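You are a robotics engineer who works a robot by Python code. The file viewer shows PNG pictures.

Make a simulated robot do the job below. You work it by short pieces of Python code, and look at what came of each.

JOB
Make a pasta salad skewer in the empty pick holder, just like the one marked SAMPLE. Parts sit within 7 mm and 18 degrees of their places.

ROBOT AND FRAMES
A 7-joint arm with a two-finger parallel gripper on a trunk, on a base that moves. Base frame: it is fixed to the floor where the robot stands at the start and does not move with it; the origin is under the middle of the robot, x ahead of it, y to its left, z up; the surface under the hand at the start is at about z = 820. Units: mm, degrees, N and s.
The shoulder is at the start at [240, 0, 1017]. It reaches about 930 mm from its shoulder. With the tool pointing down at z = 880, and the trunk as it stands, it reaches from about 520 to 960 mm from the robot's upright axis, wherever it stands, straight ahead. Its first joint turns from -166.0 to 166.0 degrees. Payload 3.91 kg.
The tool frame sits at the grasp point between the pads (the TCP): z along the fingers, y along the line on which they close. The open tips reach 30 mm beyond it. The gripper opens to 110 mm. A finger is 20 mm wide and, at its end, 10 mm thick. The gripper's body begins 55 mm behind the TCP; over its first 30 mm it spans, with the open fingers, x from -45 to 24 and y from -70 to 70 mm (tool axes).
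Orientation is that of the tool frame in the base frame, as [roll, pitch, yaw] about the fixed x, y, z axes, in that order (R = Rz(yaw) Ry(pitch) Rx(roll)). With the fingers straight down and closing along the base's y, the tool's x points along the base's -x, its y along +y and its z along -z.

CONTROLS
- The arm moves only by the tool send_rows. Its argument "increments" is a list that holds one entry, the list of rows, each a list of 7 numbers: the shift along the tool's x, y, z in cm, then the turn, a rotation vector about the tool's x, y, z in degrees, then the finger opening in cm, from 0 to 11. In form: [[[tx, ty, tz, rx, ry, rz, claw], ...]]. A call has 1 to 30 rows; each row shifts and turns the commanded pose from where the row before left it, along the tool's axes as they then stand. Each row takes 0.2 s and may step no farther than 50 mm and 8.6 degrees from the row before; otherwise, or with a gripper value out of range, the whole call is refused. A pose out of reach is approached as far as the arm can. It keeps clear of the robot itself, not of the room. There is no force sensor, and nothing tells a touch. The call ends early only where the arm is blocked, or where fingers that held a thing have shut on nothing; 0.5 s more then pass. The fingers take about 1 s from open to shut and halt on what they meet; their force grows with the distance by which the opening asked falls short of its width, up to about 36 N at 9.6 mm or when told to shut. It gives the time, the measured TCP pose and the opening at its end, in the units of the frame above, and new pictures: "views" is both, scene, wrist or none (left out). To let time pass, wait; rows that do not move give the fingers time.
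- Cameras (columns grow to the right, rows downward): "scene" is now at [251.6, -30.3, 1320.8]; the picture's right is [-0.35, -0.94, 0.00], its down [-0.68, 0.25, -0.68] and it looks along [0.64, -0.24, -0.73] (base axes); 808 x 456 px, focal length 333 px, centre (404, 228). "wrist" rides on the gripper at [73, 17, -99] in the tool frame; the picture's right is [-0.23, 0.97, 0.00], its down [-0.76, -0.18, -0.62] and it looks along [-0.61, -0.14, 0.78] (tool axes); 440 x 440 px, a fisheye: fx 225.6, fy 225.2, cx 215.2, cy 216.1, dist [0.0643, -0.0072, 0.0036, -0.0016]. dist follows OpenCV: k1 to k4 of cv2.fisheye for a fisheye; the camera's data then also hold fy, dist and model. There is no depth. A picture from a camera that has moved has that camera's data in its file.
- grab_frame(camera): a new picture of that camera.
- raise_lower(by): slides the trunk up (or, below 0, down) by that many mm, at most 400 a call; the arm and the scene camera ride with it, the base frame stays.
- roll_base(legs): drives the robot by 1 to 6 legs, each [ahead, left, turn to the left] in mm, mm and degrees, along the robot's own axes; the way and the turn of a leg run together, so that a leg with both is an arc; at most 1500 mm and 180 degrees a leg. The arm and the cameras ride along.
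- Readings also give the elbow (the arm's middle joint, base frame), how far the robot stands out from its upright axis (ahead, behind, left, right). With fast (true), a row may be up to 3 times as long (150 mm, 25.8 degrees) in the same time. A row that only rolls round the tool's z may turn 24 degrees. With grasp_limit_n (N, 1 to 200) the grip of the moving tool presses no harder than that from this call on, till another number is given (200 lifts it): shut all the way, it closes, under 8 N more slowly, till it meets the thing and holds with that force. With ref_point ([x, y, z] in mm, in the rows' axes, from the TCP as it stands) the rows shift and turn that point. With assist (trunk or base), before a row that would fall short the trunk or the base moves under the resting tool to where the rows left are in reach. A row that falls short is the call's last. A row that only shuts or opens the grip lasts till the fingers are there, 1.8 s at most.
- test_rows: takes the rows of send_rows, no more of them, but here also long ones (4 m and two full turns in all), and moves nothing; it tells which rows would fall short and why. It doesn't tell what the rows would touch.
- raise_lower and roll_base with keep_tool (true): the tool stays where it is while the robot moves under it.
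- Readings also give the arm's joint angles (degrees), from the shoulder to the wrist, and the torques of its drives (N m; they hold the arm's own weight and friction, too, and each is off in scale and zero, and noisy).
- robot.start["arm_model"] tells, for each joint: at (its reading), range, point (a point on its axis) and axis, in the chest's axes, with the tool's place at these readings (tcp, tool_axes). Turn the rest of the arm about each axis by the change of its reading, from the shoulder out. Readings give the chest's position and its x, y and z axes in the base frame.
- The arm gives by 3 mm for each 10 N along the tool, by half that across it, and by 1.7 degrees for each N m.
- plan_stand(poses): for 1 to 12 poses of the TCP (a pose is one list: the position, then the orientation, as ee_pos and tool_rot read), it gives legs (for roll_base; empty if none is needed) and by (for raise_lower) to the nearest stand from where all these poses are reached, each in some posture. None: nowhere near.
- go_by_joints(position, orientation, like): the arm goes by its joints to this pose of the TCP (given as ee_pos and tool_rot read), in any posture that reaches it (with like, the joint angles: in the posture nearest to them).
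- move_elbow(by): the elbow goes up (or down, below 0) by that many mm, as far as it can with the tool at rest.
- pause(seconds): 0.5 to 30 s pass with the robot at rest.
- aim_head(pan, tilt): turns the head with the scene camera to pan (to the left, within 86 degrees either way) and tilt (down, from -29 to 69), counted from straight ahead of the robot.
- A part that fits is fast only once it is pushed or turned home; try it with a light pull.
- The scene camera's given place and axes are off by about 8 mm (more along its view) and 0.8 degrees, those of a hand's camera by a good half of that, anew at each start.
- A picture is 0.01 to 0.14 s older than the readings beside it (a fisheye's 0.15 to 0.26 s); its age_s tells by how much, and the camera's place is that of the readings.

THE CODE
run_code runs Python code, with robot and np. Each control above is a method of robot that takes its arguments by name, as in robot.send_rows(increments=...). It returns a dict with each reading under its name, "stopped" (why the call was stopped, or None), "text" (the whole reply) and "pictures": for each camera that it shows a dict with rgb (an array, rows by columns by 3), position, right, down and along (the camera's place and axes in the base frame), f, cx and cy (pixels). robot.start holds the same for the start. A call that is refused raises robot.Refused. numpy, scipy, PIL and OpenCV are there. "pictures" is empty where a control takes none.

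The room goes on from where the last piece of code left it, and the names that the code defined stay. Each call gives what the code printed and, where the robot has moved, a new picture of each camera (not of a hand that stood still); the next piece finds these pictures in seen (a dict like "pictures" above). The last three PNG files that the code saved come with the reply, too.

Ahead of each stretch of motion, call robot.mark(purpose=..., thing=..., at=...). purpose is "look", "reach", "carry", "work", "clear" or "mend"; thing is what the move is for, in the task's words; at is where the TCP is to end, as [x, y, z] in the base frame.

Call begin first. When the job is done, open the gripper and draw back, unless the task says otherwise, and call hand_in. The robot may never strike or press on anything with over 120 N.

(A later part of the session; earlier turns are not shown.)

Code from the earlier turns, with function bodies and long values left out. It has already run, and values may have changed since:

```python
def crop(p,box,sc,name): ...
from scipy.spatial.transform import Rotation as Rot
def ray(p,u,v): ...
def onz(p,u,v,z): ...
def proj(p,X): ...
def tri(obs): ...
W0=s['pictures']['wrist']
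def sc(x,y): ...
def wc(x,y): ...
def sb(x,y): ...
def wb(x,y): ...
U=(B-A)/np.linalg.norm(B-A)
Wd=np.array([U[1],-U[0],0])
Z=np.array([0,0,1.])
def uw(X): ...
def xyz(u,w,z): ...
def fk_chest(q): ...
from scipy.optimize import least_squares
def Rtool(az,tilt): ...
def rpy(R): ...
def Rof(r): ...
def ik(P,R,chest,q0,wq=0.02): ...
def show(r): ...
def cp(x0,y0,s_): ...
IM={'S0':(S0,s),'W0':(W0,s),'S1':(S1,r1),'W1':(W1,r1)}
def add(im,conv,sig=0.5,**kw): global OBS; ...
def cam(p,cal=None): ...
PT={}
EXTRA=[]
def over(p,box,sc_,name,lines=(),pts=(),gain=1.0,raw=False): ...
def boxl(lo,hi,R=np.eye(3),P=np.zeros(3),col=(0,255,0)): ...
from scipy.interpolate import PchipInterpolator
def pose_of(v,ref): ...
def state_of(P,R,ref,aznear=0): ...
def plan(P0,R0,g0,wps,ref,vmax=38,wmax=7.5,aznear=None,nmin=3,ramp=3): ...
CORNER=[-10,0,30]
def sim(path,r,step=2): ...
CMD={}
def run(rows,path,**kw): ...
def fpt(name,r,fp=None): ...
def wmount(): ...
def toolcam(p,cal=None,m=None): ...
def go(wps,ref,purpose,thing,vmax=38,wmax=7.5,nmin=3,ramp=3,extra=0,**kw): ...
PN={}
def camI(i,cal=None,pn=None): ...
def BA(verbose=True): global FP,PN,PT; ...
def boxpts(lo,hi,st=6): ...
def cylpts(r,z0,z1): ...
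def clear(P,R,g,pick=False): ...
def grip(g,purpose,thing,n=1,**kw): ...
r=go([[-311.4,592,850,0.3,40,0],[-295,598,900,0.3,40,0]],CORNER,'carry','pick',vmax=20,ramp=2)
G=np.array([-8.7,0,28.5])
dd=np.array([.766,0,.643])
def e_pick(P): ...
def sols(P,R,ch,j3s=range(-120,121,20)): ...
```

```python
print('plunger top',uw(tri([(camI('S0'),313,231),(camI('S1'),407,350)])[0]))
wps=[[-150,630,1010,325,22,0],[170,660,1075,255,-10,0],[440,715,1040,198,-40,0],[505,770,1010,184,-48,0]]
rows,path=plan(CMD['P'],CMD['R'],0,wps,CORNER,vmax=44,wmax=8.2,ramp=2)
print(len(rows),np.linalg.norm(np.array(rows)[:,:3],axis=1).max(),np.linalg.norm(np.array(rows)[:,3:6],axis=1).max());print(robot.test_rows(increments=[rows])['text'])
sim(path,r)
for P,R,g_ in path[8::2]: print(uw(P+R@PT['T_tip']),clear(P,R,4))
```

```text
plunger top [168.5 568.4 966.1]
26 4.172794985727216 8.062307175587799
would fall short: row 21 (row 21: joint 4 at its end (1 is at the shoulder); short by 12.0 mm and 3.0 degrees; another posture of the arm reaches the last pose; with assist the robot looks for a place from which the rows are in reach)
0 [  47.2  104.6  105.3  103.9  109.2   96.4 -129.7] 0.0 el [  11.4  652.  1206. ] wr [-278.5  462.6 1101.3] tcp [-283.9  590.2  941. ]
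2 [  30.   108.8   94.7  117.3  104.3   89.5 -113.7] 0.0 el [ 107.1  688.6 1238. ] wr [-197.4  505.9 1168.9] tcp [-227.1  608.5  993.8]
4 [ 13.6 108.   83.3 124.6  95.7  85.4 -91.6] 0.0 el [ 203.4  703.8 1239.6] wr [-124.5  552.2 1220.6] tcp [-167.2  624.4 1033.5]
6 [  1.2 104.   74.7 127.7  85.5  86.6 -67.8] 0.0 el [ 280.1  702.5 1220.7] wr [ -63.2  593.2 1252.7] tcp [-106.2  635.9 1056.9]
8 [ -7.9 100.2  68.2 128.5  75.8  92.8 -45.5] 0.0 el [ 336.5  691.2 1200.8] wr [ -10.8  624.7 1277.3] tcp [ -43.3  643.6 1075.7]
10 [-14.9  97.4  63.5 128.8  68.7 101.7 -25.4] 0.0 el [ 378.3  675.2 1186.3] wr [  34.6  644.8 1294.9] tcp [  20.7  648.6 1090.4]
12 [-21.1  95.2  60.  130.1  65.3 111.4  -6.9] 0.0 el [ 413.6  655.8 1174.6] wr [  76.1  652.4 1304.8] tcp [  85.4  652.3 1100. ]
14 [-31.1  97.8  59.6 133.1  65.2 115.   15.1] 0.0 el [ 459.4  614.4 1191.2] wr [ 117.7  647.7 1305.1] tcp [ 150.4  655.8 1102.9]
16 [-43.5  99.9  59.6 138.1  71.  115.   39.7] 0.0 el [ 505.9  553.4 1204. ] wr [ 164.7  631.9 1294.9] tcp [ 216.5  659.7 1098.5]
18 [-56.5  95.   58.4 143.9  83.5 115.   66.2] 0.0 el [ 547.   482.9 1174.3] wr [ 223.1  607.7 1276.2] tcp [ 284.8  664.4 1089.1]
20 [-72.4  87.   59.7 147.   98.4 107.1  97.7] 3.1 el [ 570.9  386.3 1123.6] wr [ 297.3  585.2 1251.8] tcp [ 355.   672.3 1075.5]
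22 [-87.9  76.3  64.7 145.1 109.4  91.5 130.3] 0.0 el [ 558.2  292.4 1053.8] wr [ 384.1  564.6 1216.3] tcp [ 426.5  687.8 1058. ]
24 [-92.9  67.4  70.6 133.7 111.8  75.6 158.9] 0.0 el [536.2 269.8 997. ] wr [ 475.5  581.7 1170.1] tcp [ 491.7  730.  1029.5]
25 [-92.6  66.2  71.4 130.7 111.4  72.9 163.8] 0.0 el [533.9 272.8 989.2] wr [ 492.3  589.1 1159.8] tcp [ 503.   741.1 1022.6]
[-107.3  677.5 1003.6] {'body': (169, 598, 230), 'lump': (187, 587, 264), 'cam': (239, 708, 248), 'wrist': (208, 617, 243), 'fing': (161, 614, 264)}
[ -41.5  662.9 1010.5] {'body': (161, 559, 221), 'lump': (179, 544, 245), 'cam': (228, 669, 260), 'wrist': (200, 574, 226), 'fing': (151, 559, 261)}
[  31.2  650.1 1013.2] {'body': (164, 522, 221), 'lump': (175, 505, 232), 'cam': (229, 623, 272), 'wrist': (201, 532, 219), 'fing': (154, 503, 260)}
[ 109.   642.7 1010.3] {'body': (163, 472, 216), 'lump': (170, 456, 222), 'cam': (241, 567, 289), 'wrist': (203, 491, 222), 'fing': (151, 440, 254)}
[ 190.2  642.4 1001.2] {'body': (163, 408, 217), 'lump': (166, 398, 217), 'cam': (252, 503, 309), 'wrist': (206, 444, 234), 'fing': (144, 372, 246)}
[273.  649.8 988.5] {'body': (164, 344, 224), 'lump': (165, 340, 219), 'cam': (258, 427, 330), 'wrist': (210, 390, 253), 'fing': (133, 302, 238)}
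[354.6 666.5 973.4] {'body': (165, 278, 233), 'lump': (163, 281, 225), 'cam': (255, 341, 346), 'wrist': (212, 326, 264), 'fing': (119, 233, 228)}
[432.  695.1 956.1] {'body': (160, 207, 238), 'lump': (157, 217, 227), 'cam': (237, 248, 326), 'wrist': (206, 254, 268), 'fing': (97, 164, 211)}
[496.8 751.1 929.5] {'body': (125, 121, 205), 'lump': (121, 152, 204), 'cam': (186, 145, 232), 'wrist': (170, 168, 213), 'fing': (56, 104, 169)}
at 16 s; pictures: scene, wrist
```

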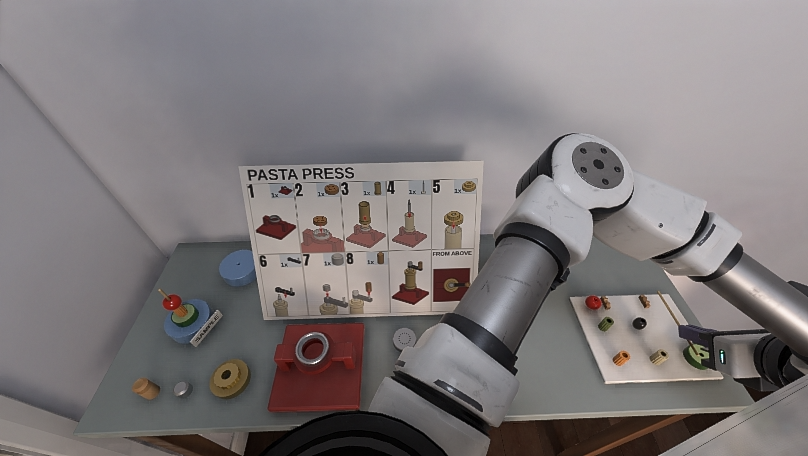

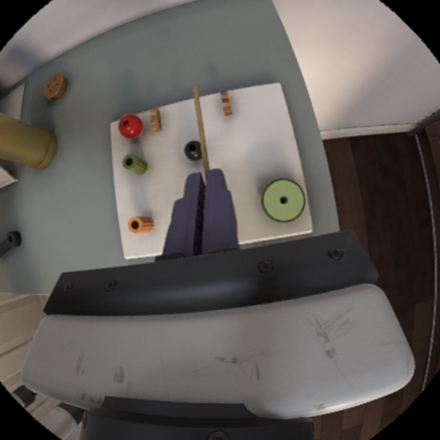

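```python
wps=[[-150,645,1005,325,24,0],[170,712,1075,255,-2,0],[430,748,1055,200,-33,0],[500,778,1020,187,-44,0]]
rows,path=plan(CMD['P'],CMD['R'],0,wps,CORNER,vmax=44,wmax=8.2,ramp=2)
rows2,path2=plan(path[-1][0],path[-1][1],0,[[524,824,960,182,-50,0],[524,824,905,182,-50,0]],CORNER,vmax=60,ramp=1)
print(len(rows),len(rows2),np.linalg.norm(np.array(rows)[:,:3],axis=1).max(),np.linalg.norm(np.array(rows)[:,3:6],axis=1).max());print(robot.test_rows(increments=[rows+rows2])['text'])
sim(path+path2,r)
for P,R,g_ in path[8::2]: print(uw(P+R@PT['T_tip']),clear(P,R,4))
```

```text
26 3 4.026445757547369 7.8710425407450435
every row is in reach
0 [  47.2  104.5  105.5  103.8  109.3   96.3 -129.7] 0.0 el [  11.3  652.1 1205.7] wr [-278.6  463.1 1100.3] tcp [-284.   591.1  940.3]
2 [  29.8  108.9   95.7  117.3  105.5   88.9 -113.8] 0.0 el [ 108.   688.9 1237.9] wr [-197.   509.2 1163.3] tcp [-227.3  614.2  989.8]
4 [ 12.7 108.5  84.9 124.8  97.9  83.5 -91.3] 0.0 el [ 208.9  703.2 1241.7] wr [-121.6  559.1 1212.6] tcp [-167.1  636.2 1028.1]
6 [ -1.2 104.6  76.3 127.7  88.4  83.2 -65.9] 0.0 el [ 293.7  698.8 1223.2] wr [ -55.3  606.1 1245.1] tcp [-105.1  655.6 1052.5]
8 [-11.6 100.2  69.7 127.6  79.   88.2 -40.5] 0.0 el [ 357.5  682.5 1200.1] wr [   4.6  646.6 1271.3] tcp [ -40.7  672.7 1073.1]
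10 [-19.4  96.8  64.9 126.   72.   96.5 -17.3] 0.0 el [ 402.6  661.8 1182.1] wr [  58.2  678.5 1291.6] tcp [  24.9  687.4 1089.6]
12 [-25.7  94.6  61.8 124.5  68.9 105.7   4.2] 0.0 el [ 436.4  639.4 1170.1] wr [ 106.3  699.5 1305.2] tcp [  90.8  699.5 1100.8]
14 [-31.8  92.8  59.9 124.6  70.2 114.1  25.2] 0.0 el [ 465.9  614.3 1159.6] wr [ 150.1  707.3 1309.6] tcp [ 155.9  708.7 1104.7]
16 [-41.4  95.1  61.2 127.1  74.2 115.   48.5] 0.0 el [ 503.1  567.3 1173.3] wr [ 193.1  699.5 1304.8] tcp [ 219.6  713.8 1102. ]
18 [-51.4  93.2  60.6 131.3  83.2 115.   72.2] 0.0 el [ 536.   513.5 1161.6] wr [ 242.3  678.3 1293.8] tcp [ 283.6  715.8 1096.5]
20 [-63.2  88.1  60.2 135.3  94.6 110.5  98. ] 0.0 el [ 562.2  443.9 1129.9] wr [ 302.8  649.6 1275.7] tcp [ 348.9  717.9 1088. ]
22 [-75.9  80.3  61.5 136.2 104.7  99.6 125.5] 0.0 el [ 569.1  365.3 1080.1] wr [ 377.5  621.5 1248.9] tcp [ 416.7  724.  1075.8]
24 [-85.5  69.8  66.4 131.4 111.7  83.9 152.5] 0.0 el [ 550.5  310.1 1013.1] wr [ 461.6  609.1 1196.5] tcp [ 483.4  744.2 1043.9]
26 [-86.4  63.6  70.8 124.9 115.3  73.6 165.5] 0.0 el [535.4 309.6 974.6] wr [ 502.4  626.2 1146.5] tcp [ 512.8  777.5 1008.5]
28 [-90.9  59.8  84.7 120.1 121.   59.2 172. ] 0.0 el [517.1 290.6 946.4] wr [ 517.5  637.7 1048.4] tcp [523.  794.6 916.6]
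[-109.2  709.1 1006.4] {'body': (144, 590, 203), 'lump': (160, 578, 236), 'cam': (216, 698, 224), 'wrist': (183, 601, 220), 'fing': (136, 611, 233)}
[ -44.6  703.3 1016.2] {'body': (129, 550, 184), 'lump': (145, 533, 207), 'cam': (198, 656, 225), 'wrist': (170, 557, 191), 'fing': (117, 556, 222)}
[  26.6  697.1 1021.1] {'body': (124, 511, 174), 'lump': (133, 492, 185), 'cam': (194, 605, 225), 'wrist': (166, 513, 172), 'fing': (114, 500, 213)}
[ 102.8  692.4 1018.8] {'body': (118, 451, 161), 'lump': (123, 436, 166), 'cam': (202, 548, 233), 'wrist': (163, 471, 164), 'fing': (107, 434, 202)}
[ 181.4  690.  1010.2] {'body': (116, 392, 158), 'lump': (119, 383, 159), 'cam': (211, 488, 249), 'wrist': (163, 428, 169), 'fing': (100, 369, 194)}
[261.2 691.6 999.7] {'body': (119, 335, 166), 'lump': (119, 333, 161), 'cam': (221, 420, 270), 'wrist': (167, 382, 186), 'fing': (94, 305, 189)}
[340.5 700.4 987.6] {'body': (126, 281, 180), 'lump': (123, 286, 171), 'cam': (227, 341, 292), 'wrist': (172, 329, 206), 'fing': (87, 244, 185)}
[417.9 719.4 973.6] {'body': (131, 219, 193), 'lump': (126, 233, 181), 'cam': (220, 258, 307), 'wrist': (176, 267, 219), 'fing': (75, 183, 177)}
[488.3 756.8 942.5] {'body': (114, 140, 194), 'lump': (110, 171, 181), 'cam': (184, 160, 248), 'wrist': (158, 186, 220), 'fing': (47, 121, 155)}
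at 16 s; pictures: scene, wrist
```

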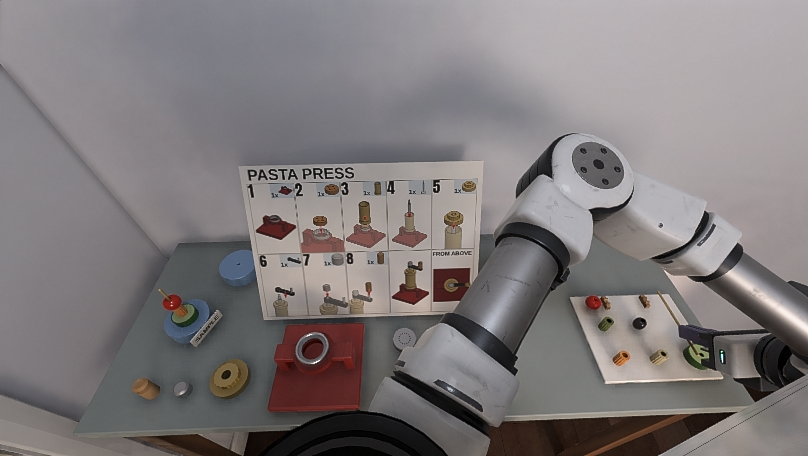

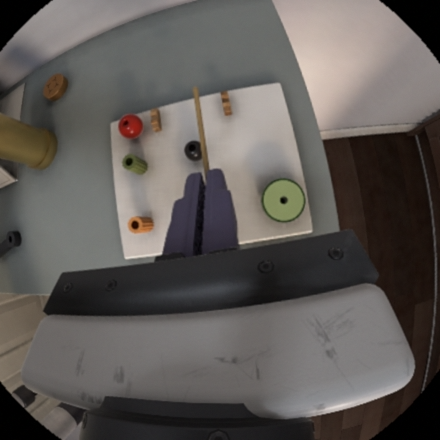

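```python
robot.mark(purpose='carry',thing='pick',at=[round(float(a),1) for a in path[-1][0]])
r=run(rows,path)
over(IM['W7'][0],(100,30,280,210),6,'a.png',gain=1.2,pts=[PT['hole'],PT['stop']])
over(IM['S7'][0],(140,180,300,350),6,'b.png',gain=1.3)
```

```text
{'stopped': None, 'time': 22.2, 'ee_pos': [866.6, 232.4, 1033.3], 'tool_rot': [-179.9, 44.1, 168.7], 'opening': 2.1, 'joint angles': [-92.1, 80.6, 76.0, 130.0, 107.5, 66.9, 153.0], 'joint torques': [1.02, 13.95, -7.56, 0.96, 0.4, -0.68, 0.09], 'robot x, y, heading': [166.6, 83.9, -0.3], 'chest position': [308.7, 85.4, 1124.8], 'head pan, tilt': [-20.3, 46.8]}
uw tcp [ 493.9  749.1 1033.3] elbow [ 555.   270.1 1073.8]
image 7 meas-cmd [-2.7  -1.12 -1.33] [-0.11 -0.06  0.02] cam in tool [ 74.02  17.01 -97.1 ]
at 22 s; pictures: scene, wrist, a.png, b.png
```

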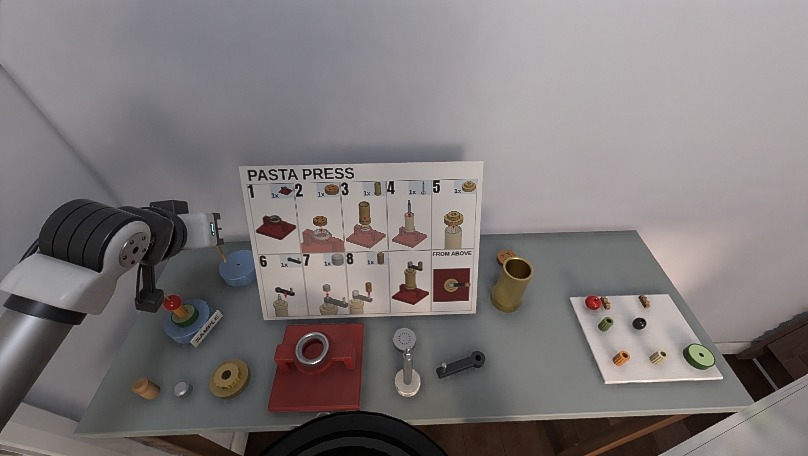

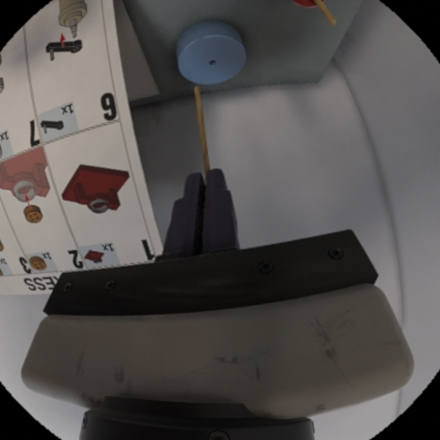

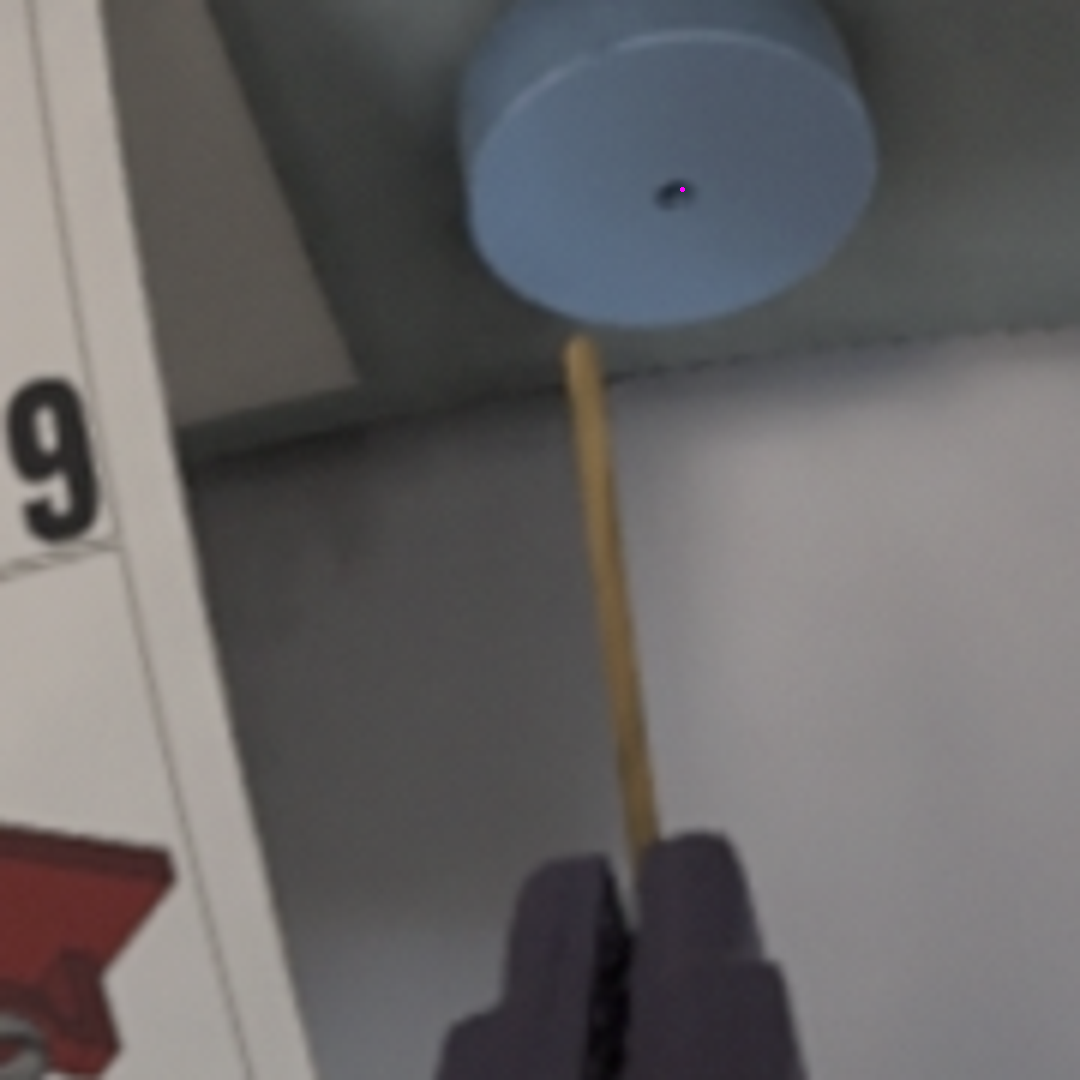

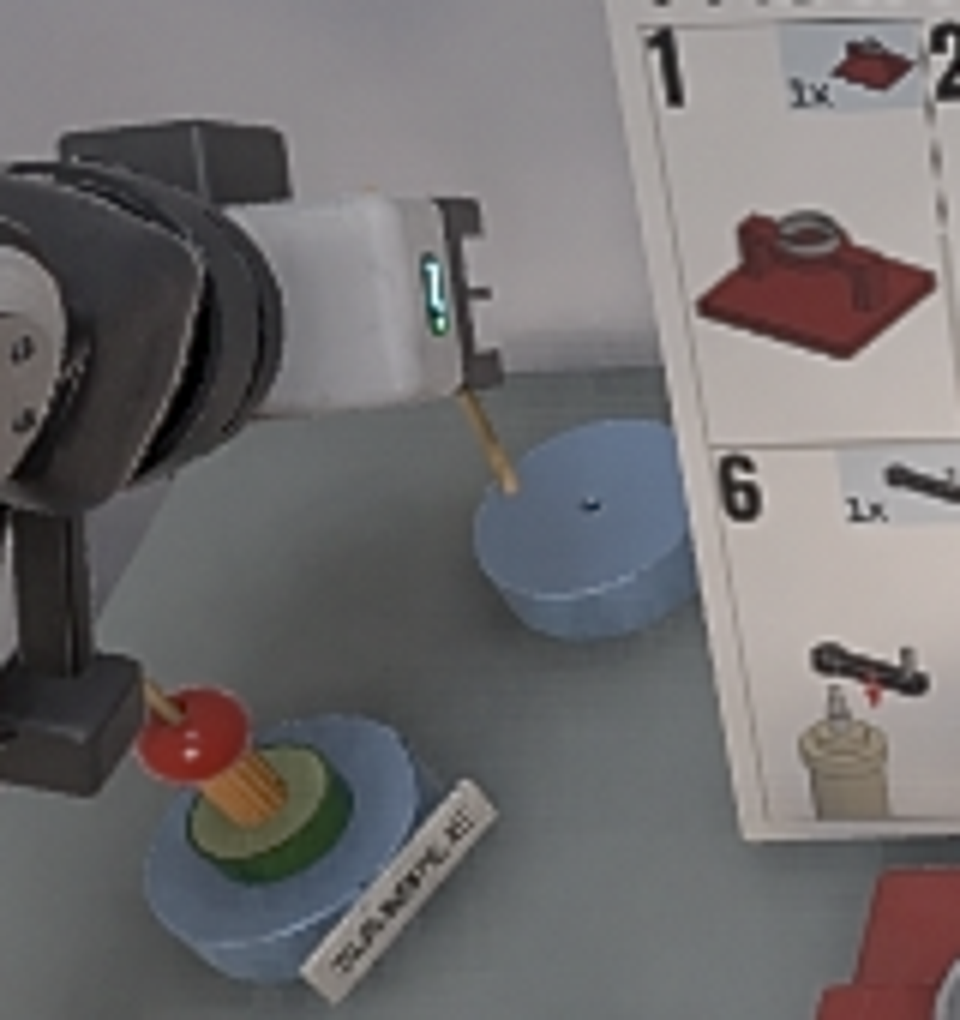

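```python
def avg(camera,n=6):
    ps=[robot.grab_frame(camera=camera)['pictures'][camera] for i in range(n)]
    p=dict(ps[-1]);p['rgb']=np.mean([q['rgb'].astype(float) for q in ps],0);return p
W7=avg('wrist',4);S7=avg('scene',4)
print(W7['position'],IM['W7'][0]['position'])
over(W7,(170,15,255,105),12,'a.png',gain=1.4)
over(W7,(0,0,360,300),3.4,'b.png',gain=1.4)
over(S7,(165,160,345,325),6.5,'c.png',gain=1.3)
```

```text
[ 751.6  272.9 1051.5] [ 751.6  272.9 1051.5]
at 22 s; pictures: a.png, b.png, c.png
```

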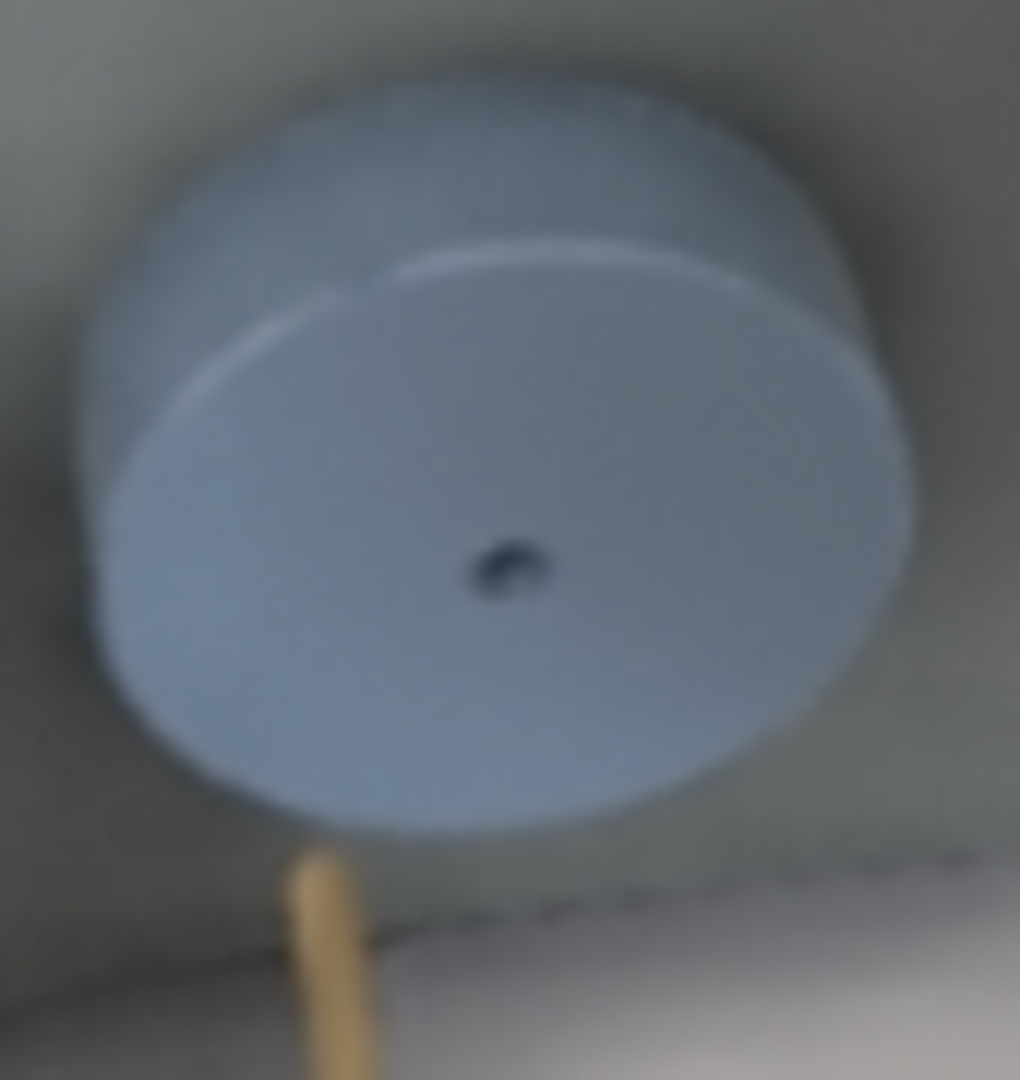

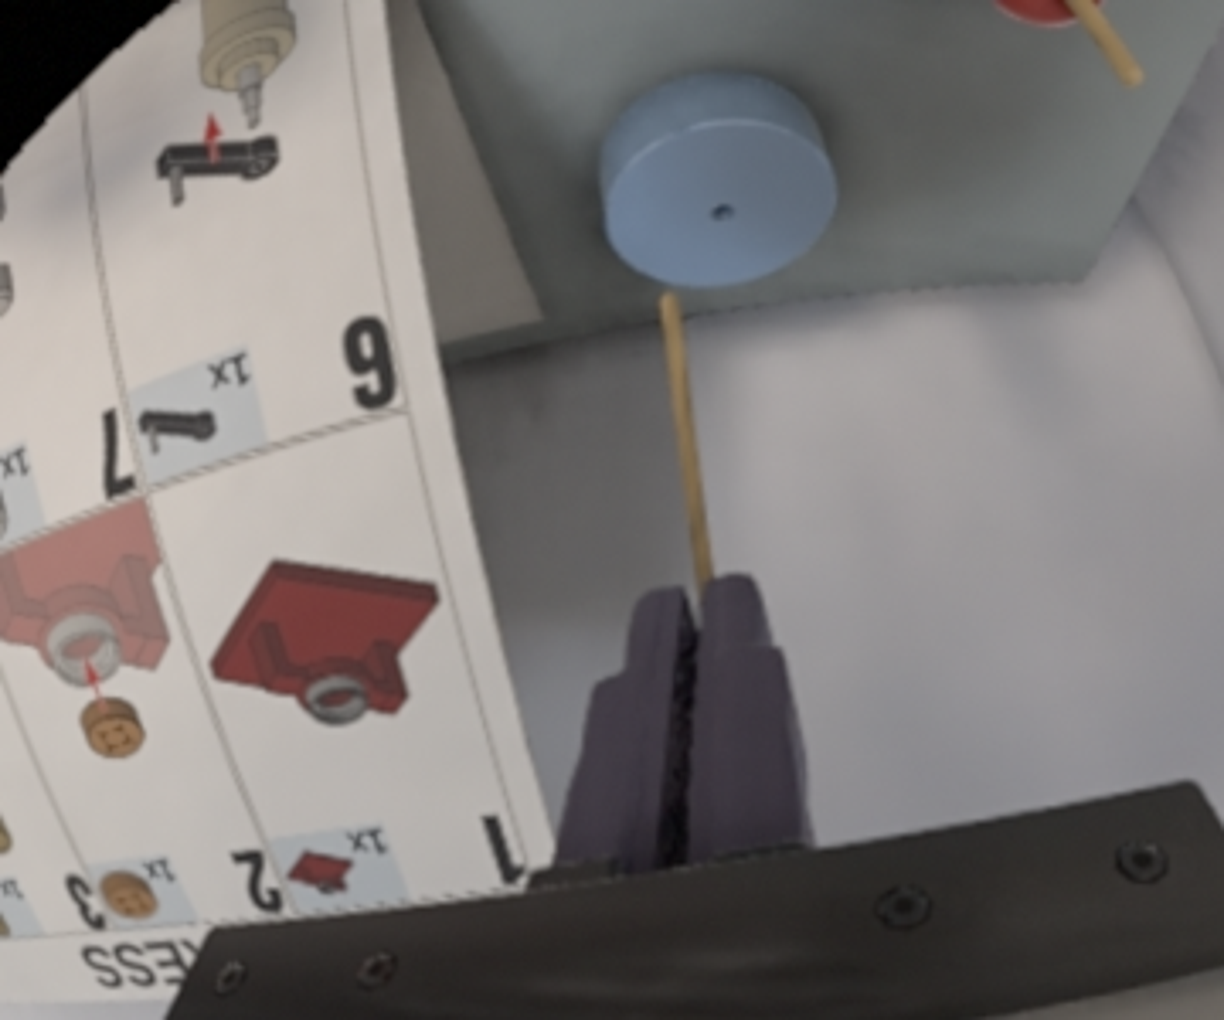

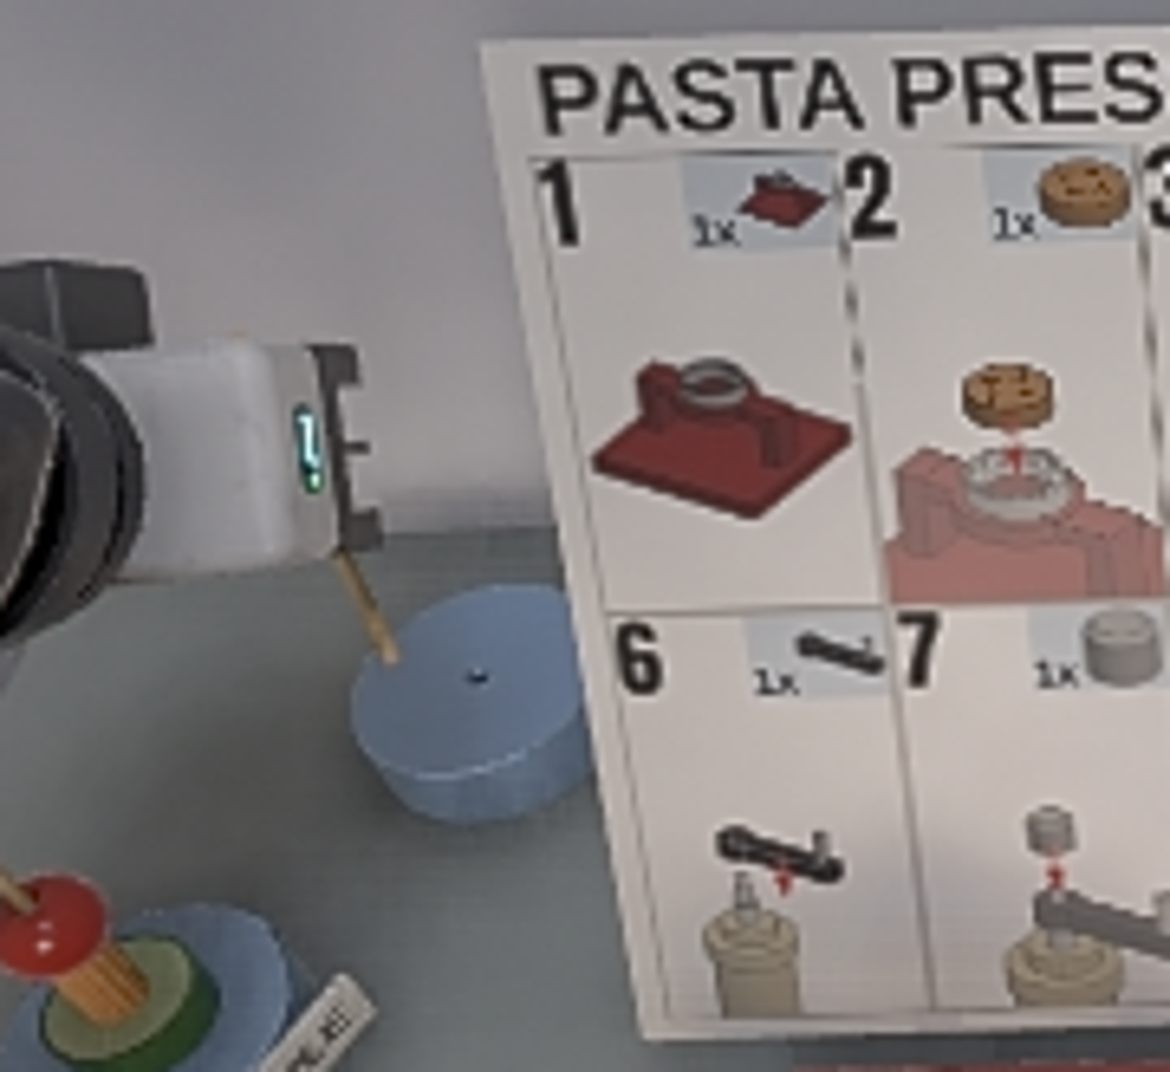

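```python
add('W7',cp(170,15,12),0.3,hole=(512,573),T_tip7=(316,848))
add('W7',cp(0,0,3.4),stop=(1136,83),tabBL=(1082,281),g1=(407,411),g2=(145,494),red1=(439,598),red2=(275,559),red3=(210,665),arrow=(211,130),disc=(113,728))
add('S7',cp(165,160,6.5),hole=(478,673),T_tip7=(394,664),g1=(606,611),g2=(886,604),red1=(591,461),red2=(752,521),red3=(853,434),arrow=(784,882),disc=(1007,396))
add('S2',cp(140,235,8),hole=(786,226),tabBL=(307,65),stop=(155,435))
add('S1',cp(140,235,8),hole=(784,226),tabBL=(305,65))
add('S0',sb,hole=(491,182),g1=(539,73),g2=(750,68),arrow=(686,296))
def pickcon(name):
    PT[name]=PT['T_tip'].copy()
    EXTRA.append(lambda P:(np.linalg.norm(P[name]-G)-np.linalg.norm(P['T_tip']-G))/.3)
pickcon('T_tip7')
BA(['T_tip','T_tip7','tFL','hole','stop','tabBL','g1','g2'])
def circ(C,rad,n=48,col=(0,255,0),a0=0,a1=360):
    return [C+rad*(np.cos(a)*U+np.sin(a)*Wd) for a in np.radians(np.linspace(a0,a1,n))]
H=PT['hole'];Hb=H.copy();Hb[2]=820
over(camI('W7')|{'rgb':W7['rgb']},(170,15,255,105),12,'a.png',gain=1.4,raw=True,pts=circ(H,40)+circ(Hb,40,a0=180)+circ(H,3.5,10))
over(camI('S7')|{'rgb':S7['rgb']},(205,235,270,300),14,'b.png',gain=1.4,raw=True,pts=circ(H,40)+circ(Hb,40,a0=180)+circ(H,3.5,10))
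```

```text
S [ 1.29  3.79 -3.59 -0.45  0.19  0.33] [1.06 1.21 0.76 0.12 0.09 0.07]
W [ 5.26  1.08 -5.53 -0.32  0.07  0.05] [0.34 0.48 0.53 0.13 0.11 0.08]
base [ 0.37  0.02 -0.  ] fp [ 9.41  0.83 29.53] cost 36.2 148
  res W0 F_mm [-0.03  1.18]
T_tip [57.95  2.91 84.3 ] [0.45 0.39 0.87]
T_tip7 [58.23  3.93 84.  ] [0.39 0.29 1.04]
g1 [435.23 769.89 945.7 ] [1.08 0.76 0.96]
g2 [356.49 768.8  945.96] [0.92 0.82 0.86]
hole [522.62 824.54 849.15] [1.62 0.67 1.57]
stop [586.68 704.21 941.55] [2.5  1.49 2.42]
tFL [-172.02  555.01  827.32] [0.46 0.59 0.45]
tabBL [700.78 915.12 820.21] [6.74 2.82 5.31]
at 22 s; pictures: a.png, b.png
```

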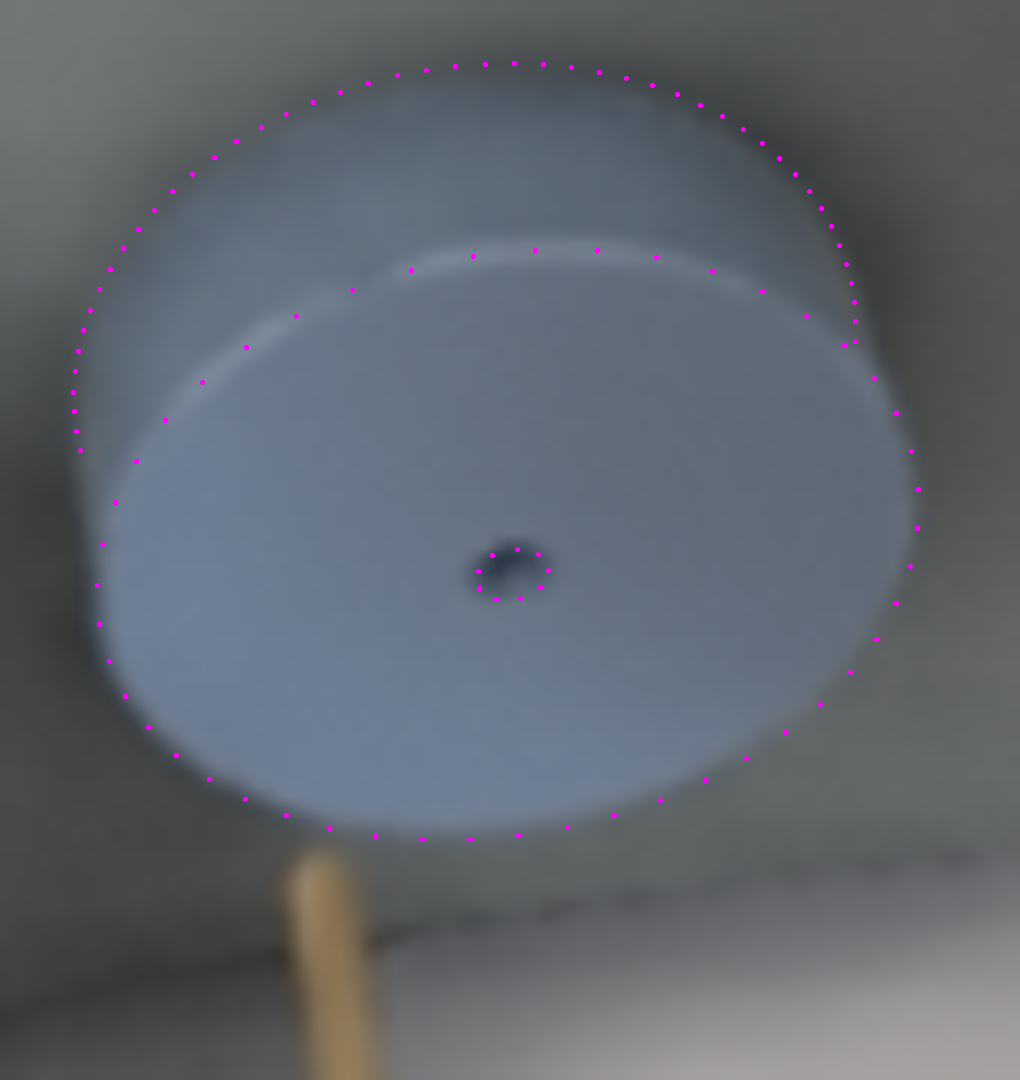

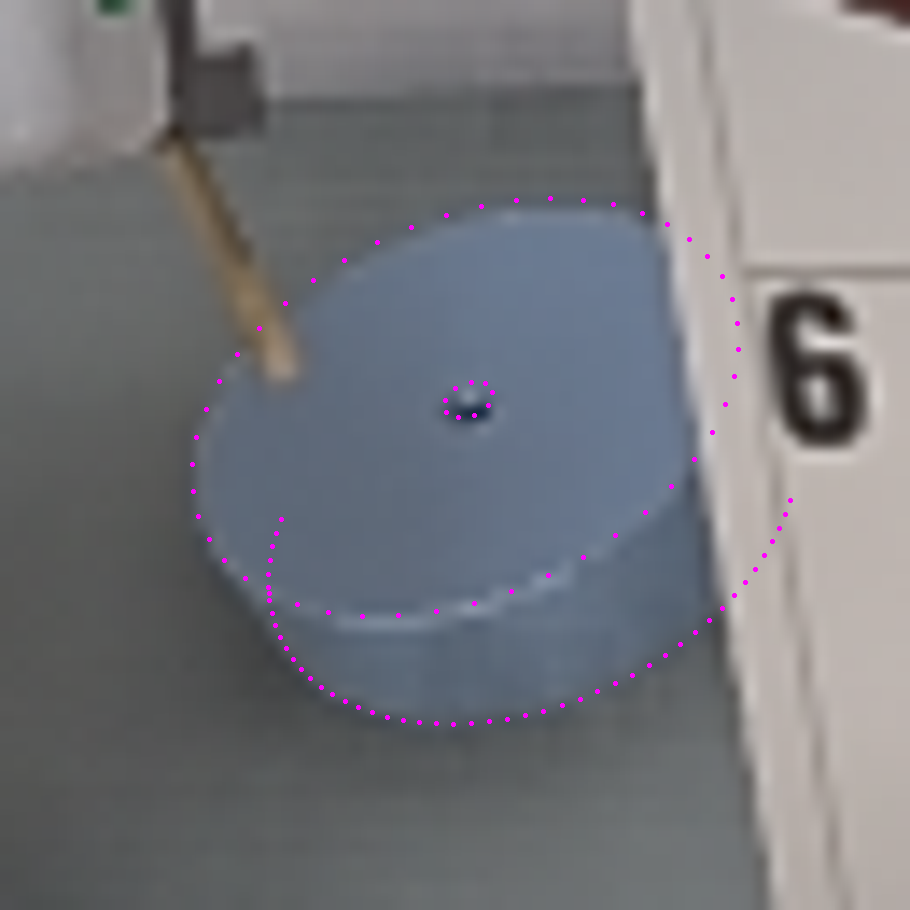

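```python
add('W7',cp(170,15,12),0.3,hole=(511,570))
add('S7',cp(165,160,6.5),hole=(478,676));add('S2',cp(140,235,8),hole=(786,229));add('S1',cp(140,235,8),hole=(784,228))
BA(['hole','T_tip7'])
def plan2(wps,ref,vmax=30,wmax=7,nmin=3,ramp=2,start=None):
    """wps: (uwz of ref, R, opening)"""
    P0,R0,g0=start or (CMD['P'],CMD['R'],CMD['g']);ref=np.array(ref,float)
    V=np.vstack([np.r_[uw(P0+R0@ref),0,0,0,g0]]+[np.r_[w[0],Rot.from_matrix(w[1]@R0.T).as_rotvec(degrees=True),w[2]] for w in wps])
    d=np.diff(V,axis=0);L=np.maximum(np.linalg.norm(d[:,:3],axis=1)/vmax,np.linalg.norm(d[:,3:6],axis=1)/wmax)+1e-3
    T=np.r_[0,np.cumsum(L**0.75)];sp=PchipInterpolator(T,V);tt=np.linspace(0,T[-1],600);dd=np.diff(sp(tt),axis=0)
    c=np.r_[0,np.cumsum(np.maximum(np.linalg.norm(dd[:,:3],axis=1)/vmax,np.linalg.norm(dd[:,3:6],axis=1)/wmax)+1e-9)];n=nmin
    while True:
        k=np.arange(n)+.5;w=np.sin(np.minimum(1,np.minimum(k,n-k)/ramp)*np.pi/2)
        if w.sum()>=c[-1]:break
        n+=1
    rows=[];path=[];P,R=P0,R0
    for f in np.cumsum(w)/w.sum():
        v=sp(np.interp(f*c[-1],c,tt));R2=Rot.from_rotvec(v[3:6],degrees=True).as_matrix()@R0;P2=xyz(*v[:3])-R2@ref
        rows.append([float(a) for a in np.r_[R.T@(P2-P)/10,Rot.from_matrix(R.T@R2).as_rotvec(degrees=True),np.clip(v[6]/10,0,11)]]);P,R=P2,R2;path.append((P,R,float(v[6])))
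    return rows,path
def go2(wps,ref,purpose,thing,vmax=30,wmax=7,nmin=3,ramp=2,extra=0,**kw):
    rows,path=plan2(wps,ref,vmax,wmax,nmin,ramp);rows+=[[0,0,0,0,0,0,rows[-1][6]]]*extra
    robot.mark(purpose=purpose,thing=thing,at=[round(float(a),1) for a in path[-1][0]])
    r=run(rows,path,**kw)
    with np.printoptions(precision=2): print('ref now',uw(np.array(r['ee_pos'])+Rof(r)@np.array(ref)))
    return r
def upright(R,d):
    a=R@d/np.linalg.norm(d);v=np.cross(a,-Z);return Rot.from_rotvec(v/np.linalg.norm(v)*np.arcsin(np.linalg.norm(v))).as_matrix()@R
tip=PT['T_tip7'];H=uw(PT['hole'])
for az in(182,185,188):
    R=upright(Rtool(az,-50),tip-G);print(az,clear(xyz(H[0],H[1],821)-R@tip,R,14))
Ri=upright(Rtool(186,-50),tip-G)
r=go2([(H+[-3,-5,36],Ri,0),(H+[0,0,11],Ri,0)],tip,'carry','pick',vmax=22)
W8=avg('wrist',3);S8=avg('scene',3)
over(W8,(140,15,255,125),9,'a.png',gain=1.4,pts=circ(PT['hole'],40))
over(S8,(205,235,270,300),14,'b.png',gain=1.4,pts=circ(PT['hole'],40))
over(W8,(0,0,400,330),3,'c.png',gain=1.4,pts=[PT[k] for k in('stop','tabBL','g1','g2','red1','red2','red3','arrow')])
```

```text
S [ 1.29  3.85 -3.62 -0.44  0.19  0.33] [1.06 1.21 0.76 0.12 0.09 0.07]
W [ 5.26  1.11 -5.52 -0.31  0.07  0.05] [0.34 0.48 0.53 0.13 0.11 0.08]
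base [ 0.36  0.04 -0.01] fp [ 9.41  0.83 29.54] cost 36.1 148
  res W0 F_mm [-0.04  1.18]
T_tip7 [58.23  3.93 84.  ] [0.39 0.29 1.04]
hole [522.51 823.91 849.17] [1.62 0.67 1.57]
182 {'body': (25, 16, 158), 'lump': (32, 65, 145), 'cam': (94, 27, 191), 'wrist': (72, 37, 169), 'fing': (48, 58, 103)}
185 {'body': (21, 19, 155), 'lump': (30, 65, 143), 'cam': (89, 34, 200), 'wrist': (68, 41, 177), 'fing': (45, 60, 102)}
188 {'body': (17, 22, 152), 'lump': (26, 65, 141), 'cam': (83, 42, 210), 'wrist': (65, 46, 183), 'fing': (42, 62, 101)}
{'stopped': None, 'time': 23.8, 'ee_pos': [919.4, 241.8, 957.2], 'tool_rot': [-175.9, 50.1, 170.7], 'opening': 2.1, 'joint angles': [-90.1, 70.6, 85.1, 122.0, 118.3, 55.7, 158.9], 'joint torques': [0.34, 13.64, -7.97, 3.43, 0.21, -0.88, 0.11], 'robot x, y, heading': [166.6, 83.9, -0.3], 'chest position': [308.7, 85.5, 1125.1], 'head pan, tilt': [-20.3, 46.8]}
uw tcp [519.5 796.2 957.2] elbow [ 541.6  288.8 1008.4]
image 8 meas-cmd [-0.69 -0.32 -1.49] [ 0.16 -0.06 -0.06] cam in tool [ 73.98  15.9  -98.44]
ref now [521.69 823.32 858.6 ]
at 24 s; pictures: scene, wrist, a.png, b.png, c.png
```

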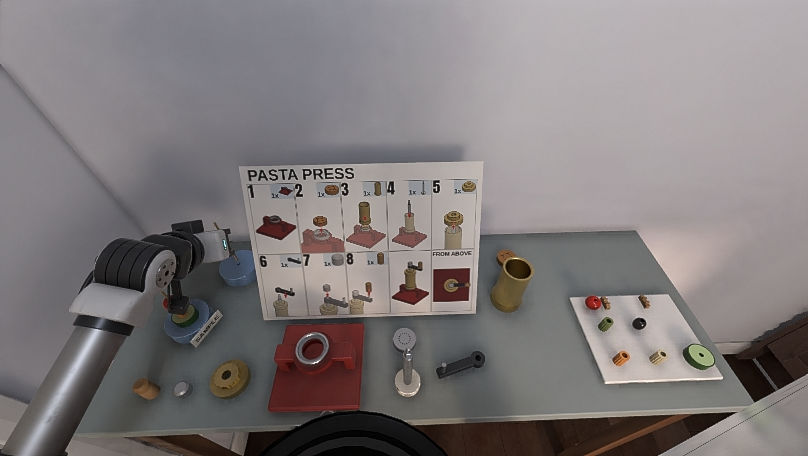

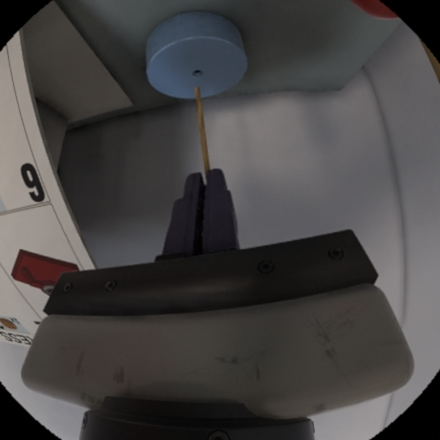

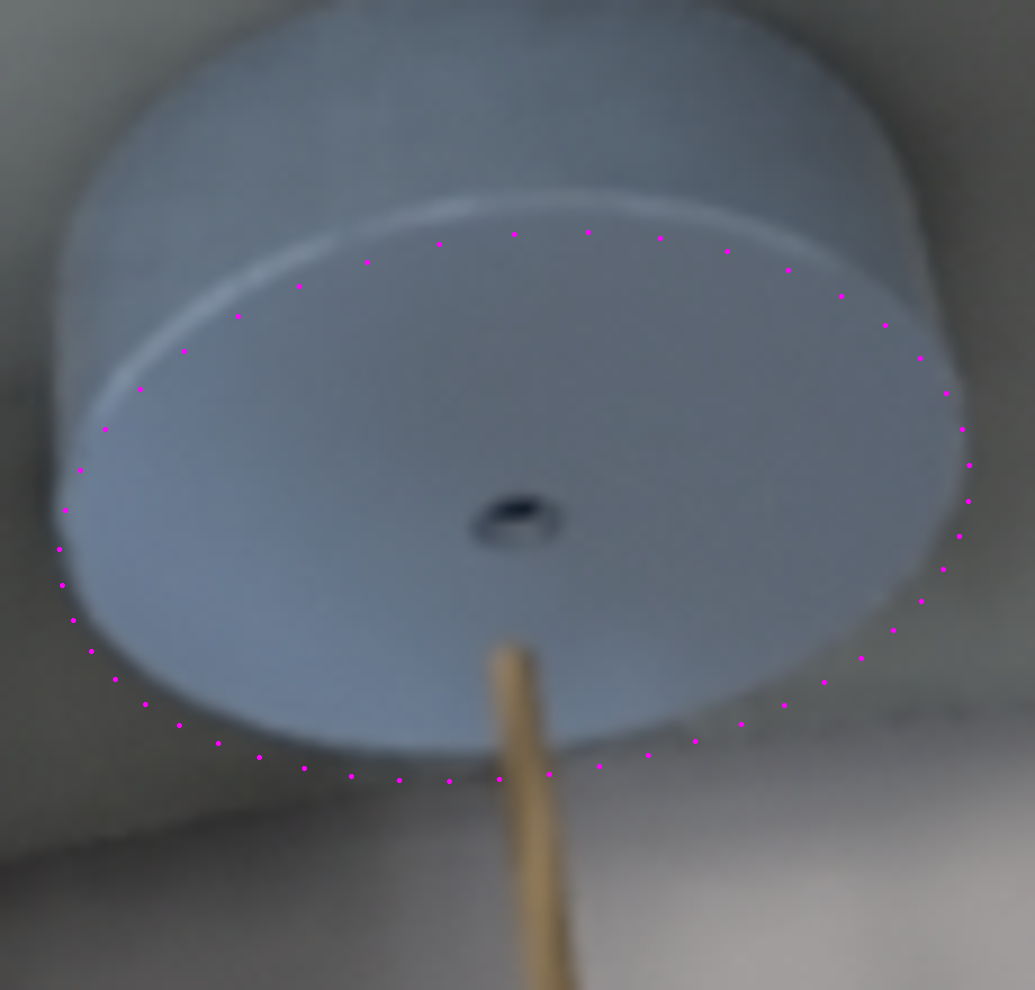

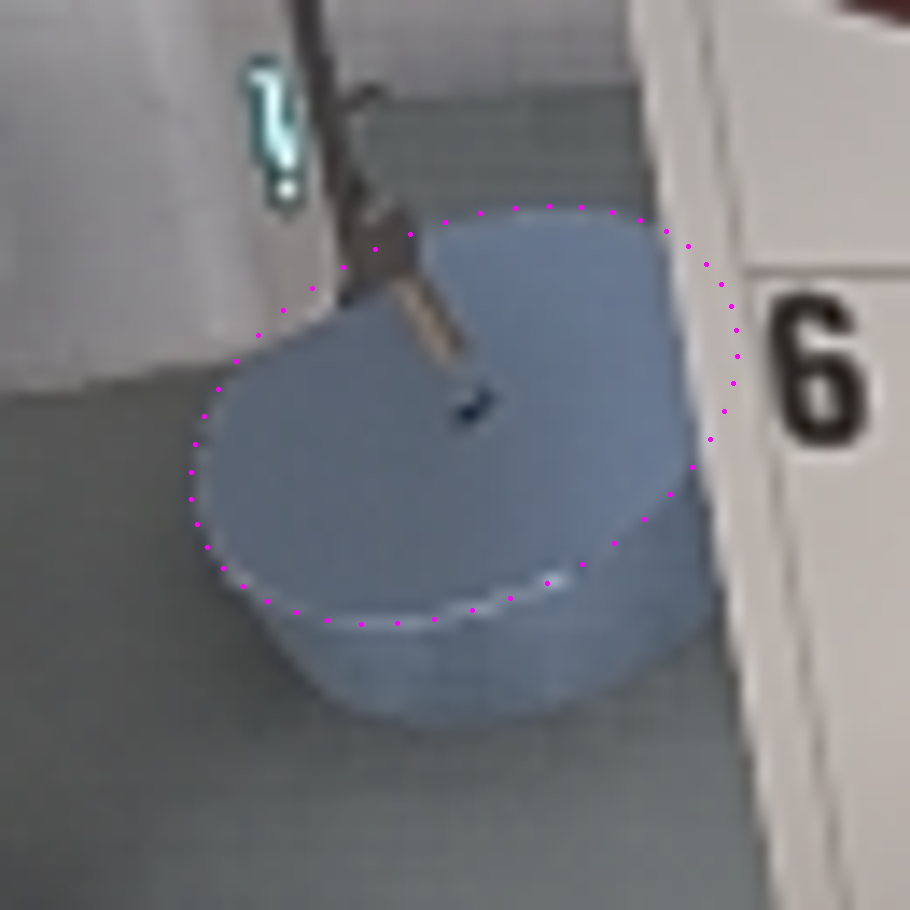

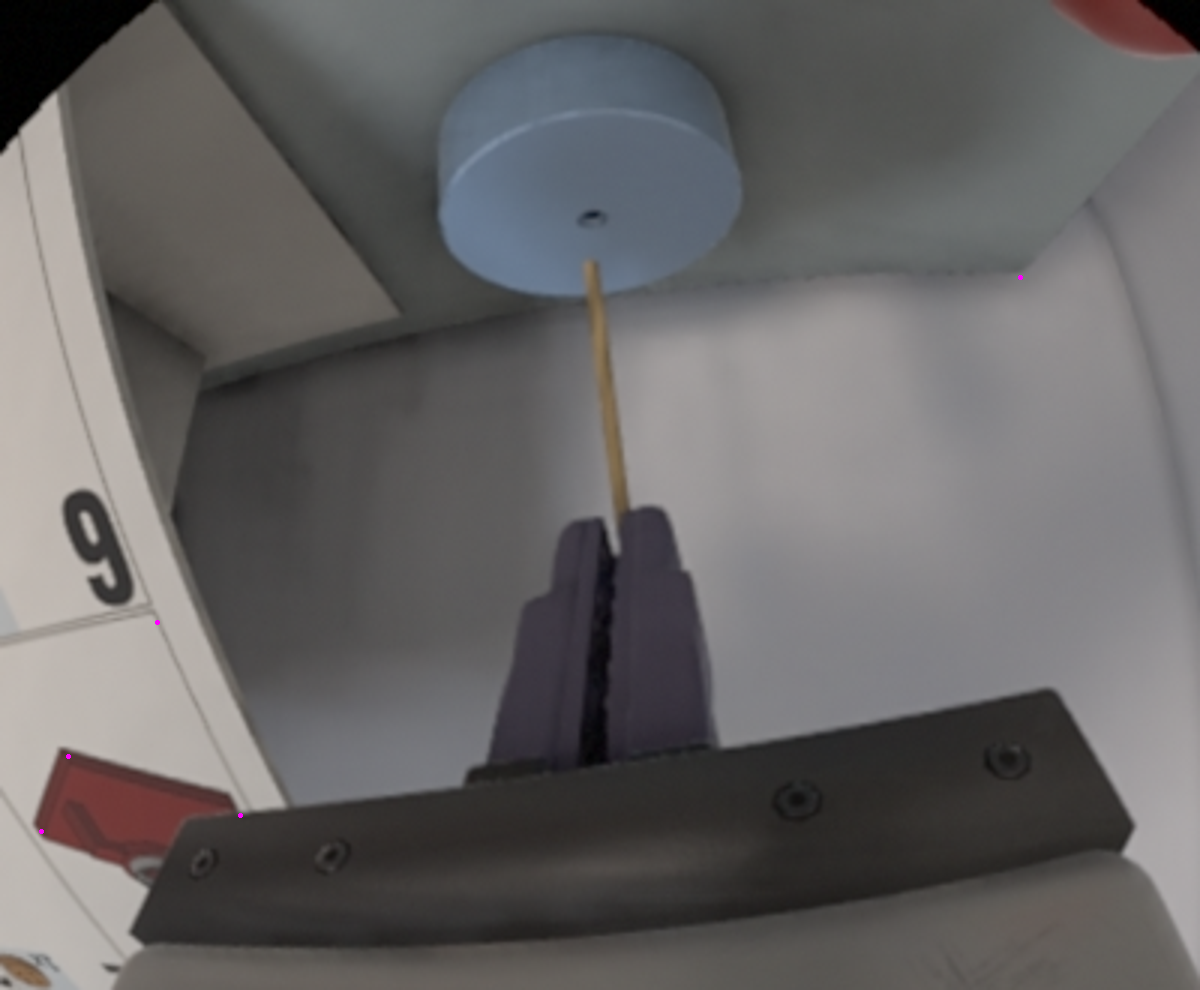

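```python
SIGP=[.8,.12]
cw=cp(140,15,9);cs=cp(205,235,14)
add('W8',cw,0.3,hole=(517,523),T_tip8=(511,646))
add('S8',cs,0.35,hole=(469,406))
add('W8',cp(0,0,3),tabBL=(1020,270),g1=(151,607),red2=(61,747),red3=(33,824),foot=(401,316))
add('W7',cp(0,0,3.4),foot=(544,319))
add('W8',cw,0.3,tip8=(511,646));add('S8',cs,0.35,tip8=(456,362))
pickcon('T_tip8')
EXTRA.append(lambda P:(P['T_tip8']-P['T_tip7'])/.5)
BA(['hole','T_tip8','tip8','tabBL','foot','stop'])
def rel(i,ws,ss):
    a,e1=tri([(camI('W%d'%i),*ws[0]),(camI('S%d'%i),*ss[0])]);b,e2=tri([(camI('W%d'%i),*ws[1]),(camI('S%d'%i),*ss[1])])
    with np.printoptions(precision=2):print('rel',uw(a-b),e1,e2)
rel(8,[cw(511,646),cw(517,523)],[cs(456,362),cs(469,406)])
def tool2world(i,X):
    c=camI(i);t=toolcam(W0);Rt=np.column_stack([t['right'],t['down'],t['along']]);Rw=np.column_stack([c['right'],c['down'],c['along']])
    return c['position']+Rw@Rt.T@(np.array(X)-t['position'])
with np.printoptions(precision=2):print('tip via hand',uw(tool2world('W8',PT['T_tip8'])-PT['hole']),'grip',uw(tool2world('W8',G)-PT['hole']),PN['W8'],PN['W7'])
over(camI('W8')|{'rgb':W8['rgb']},(140,5,255,115),9,'a.png',gain=1.4,raw=True,pts=circ(PT['hole'],40)+circ(PT['hole']-28*Z,40,a0=180)+[PT['hole']+Z*k for k in range(0,60,5)])
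over(camI('S8')|{'rgb':S8['rgb']},(195,210,270,295),12,'b.png',gain=1.4,raw=True,pts=circ(PT['hole'],40)+[PT['hole']+Z*k for k in range(0,140,10)])
```

```text
S [ 1.28  3.54 -3.24 -0.5   0.19  0.31] [1.23 1.32 0.89 0.13 0.1  0.08]
W [ 5.43  1.14 -5.16 -0.26  0.06  0.01] [0.36 0.49 0.57 0.14 0.12 0.09]
base [ 0.26  0.19 -0.  ] fp [ 9.39  0.79 29.63] cost 38.1 159
  res W0 F_mm [-0.1   1.14]
T_tip8 [57.41  3.96 84.62] [0.42 0.29 1.02]
foot [444.89 890.15 824.79] [3.65 2.62 3.13]
hole [523.05 824.37 847.61] [1.51 0.67 1.37]
stop [588.04 704.88 939.6 ] [2.76 1.7  2.67]
tabBL [703.71 918.09 815.99] [4.38 1.84 3.03]
tip8 [521.14 824.63 860.54] [2.12 0.88 1.69]
rel [-2.28 -0.39 12.65] [0.4, 0.4] [0.4, 0.4]
tip via hand [-1.93  0.4  12.67] grip [-1.82 -0.51 99.47] [ 0.99 -0.06  1.27 -0.05 -0.02  0.07] [-0.51  0.58 -0.48  0.03 -0.01  0.06]
at 24 s; pictures: a.png, b.png
```

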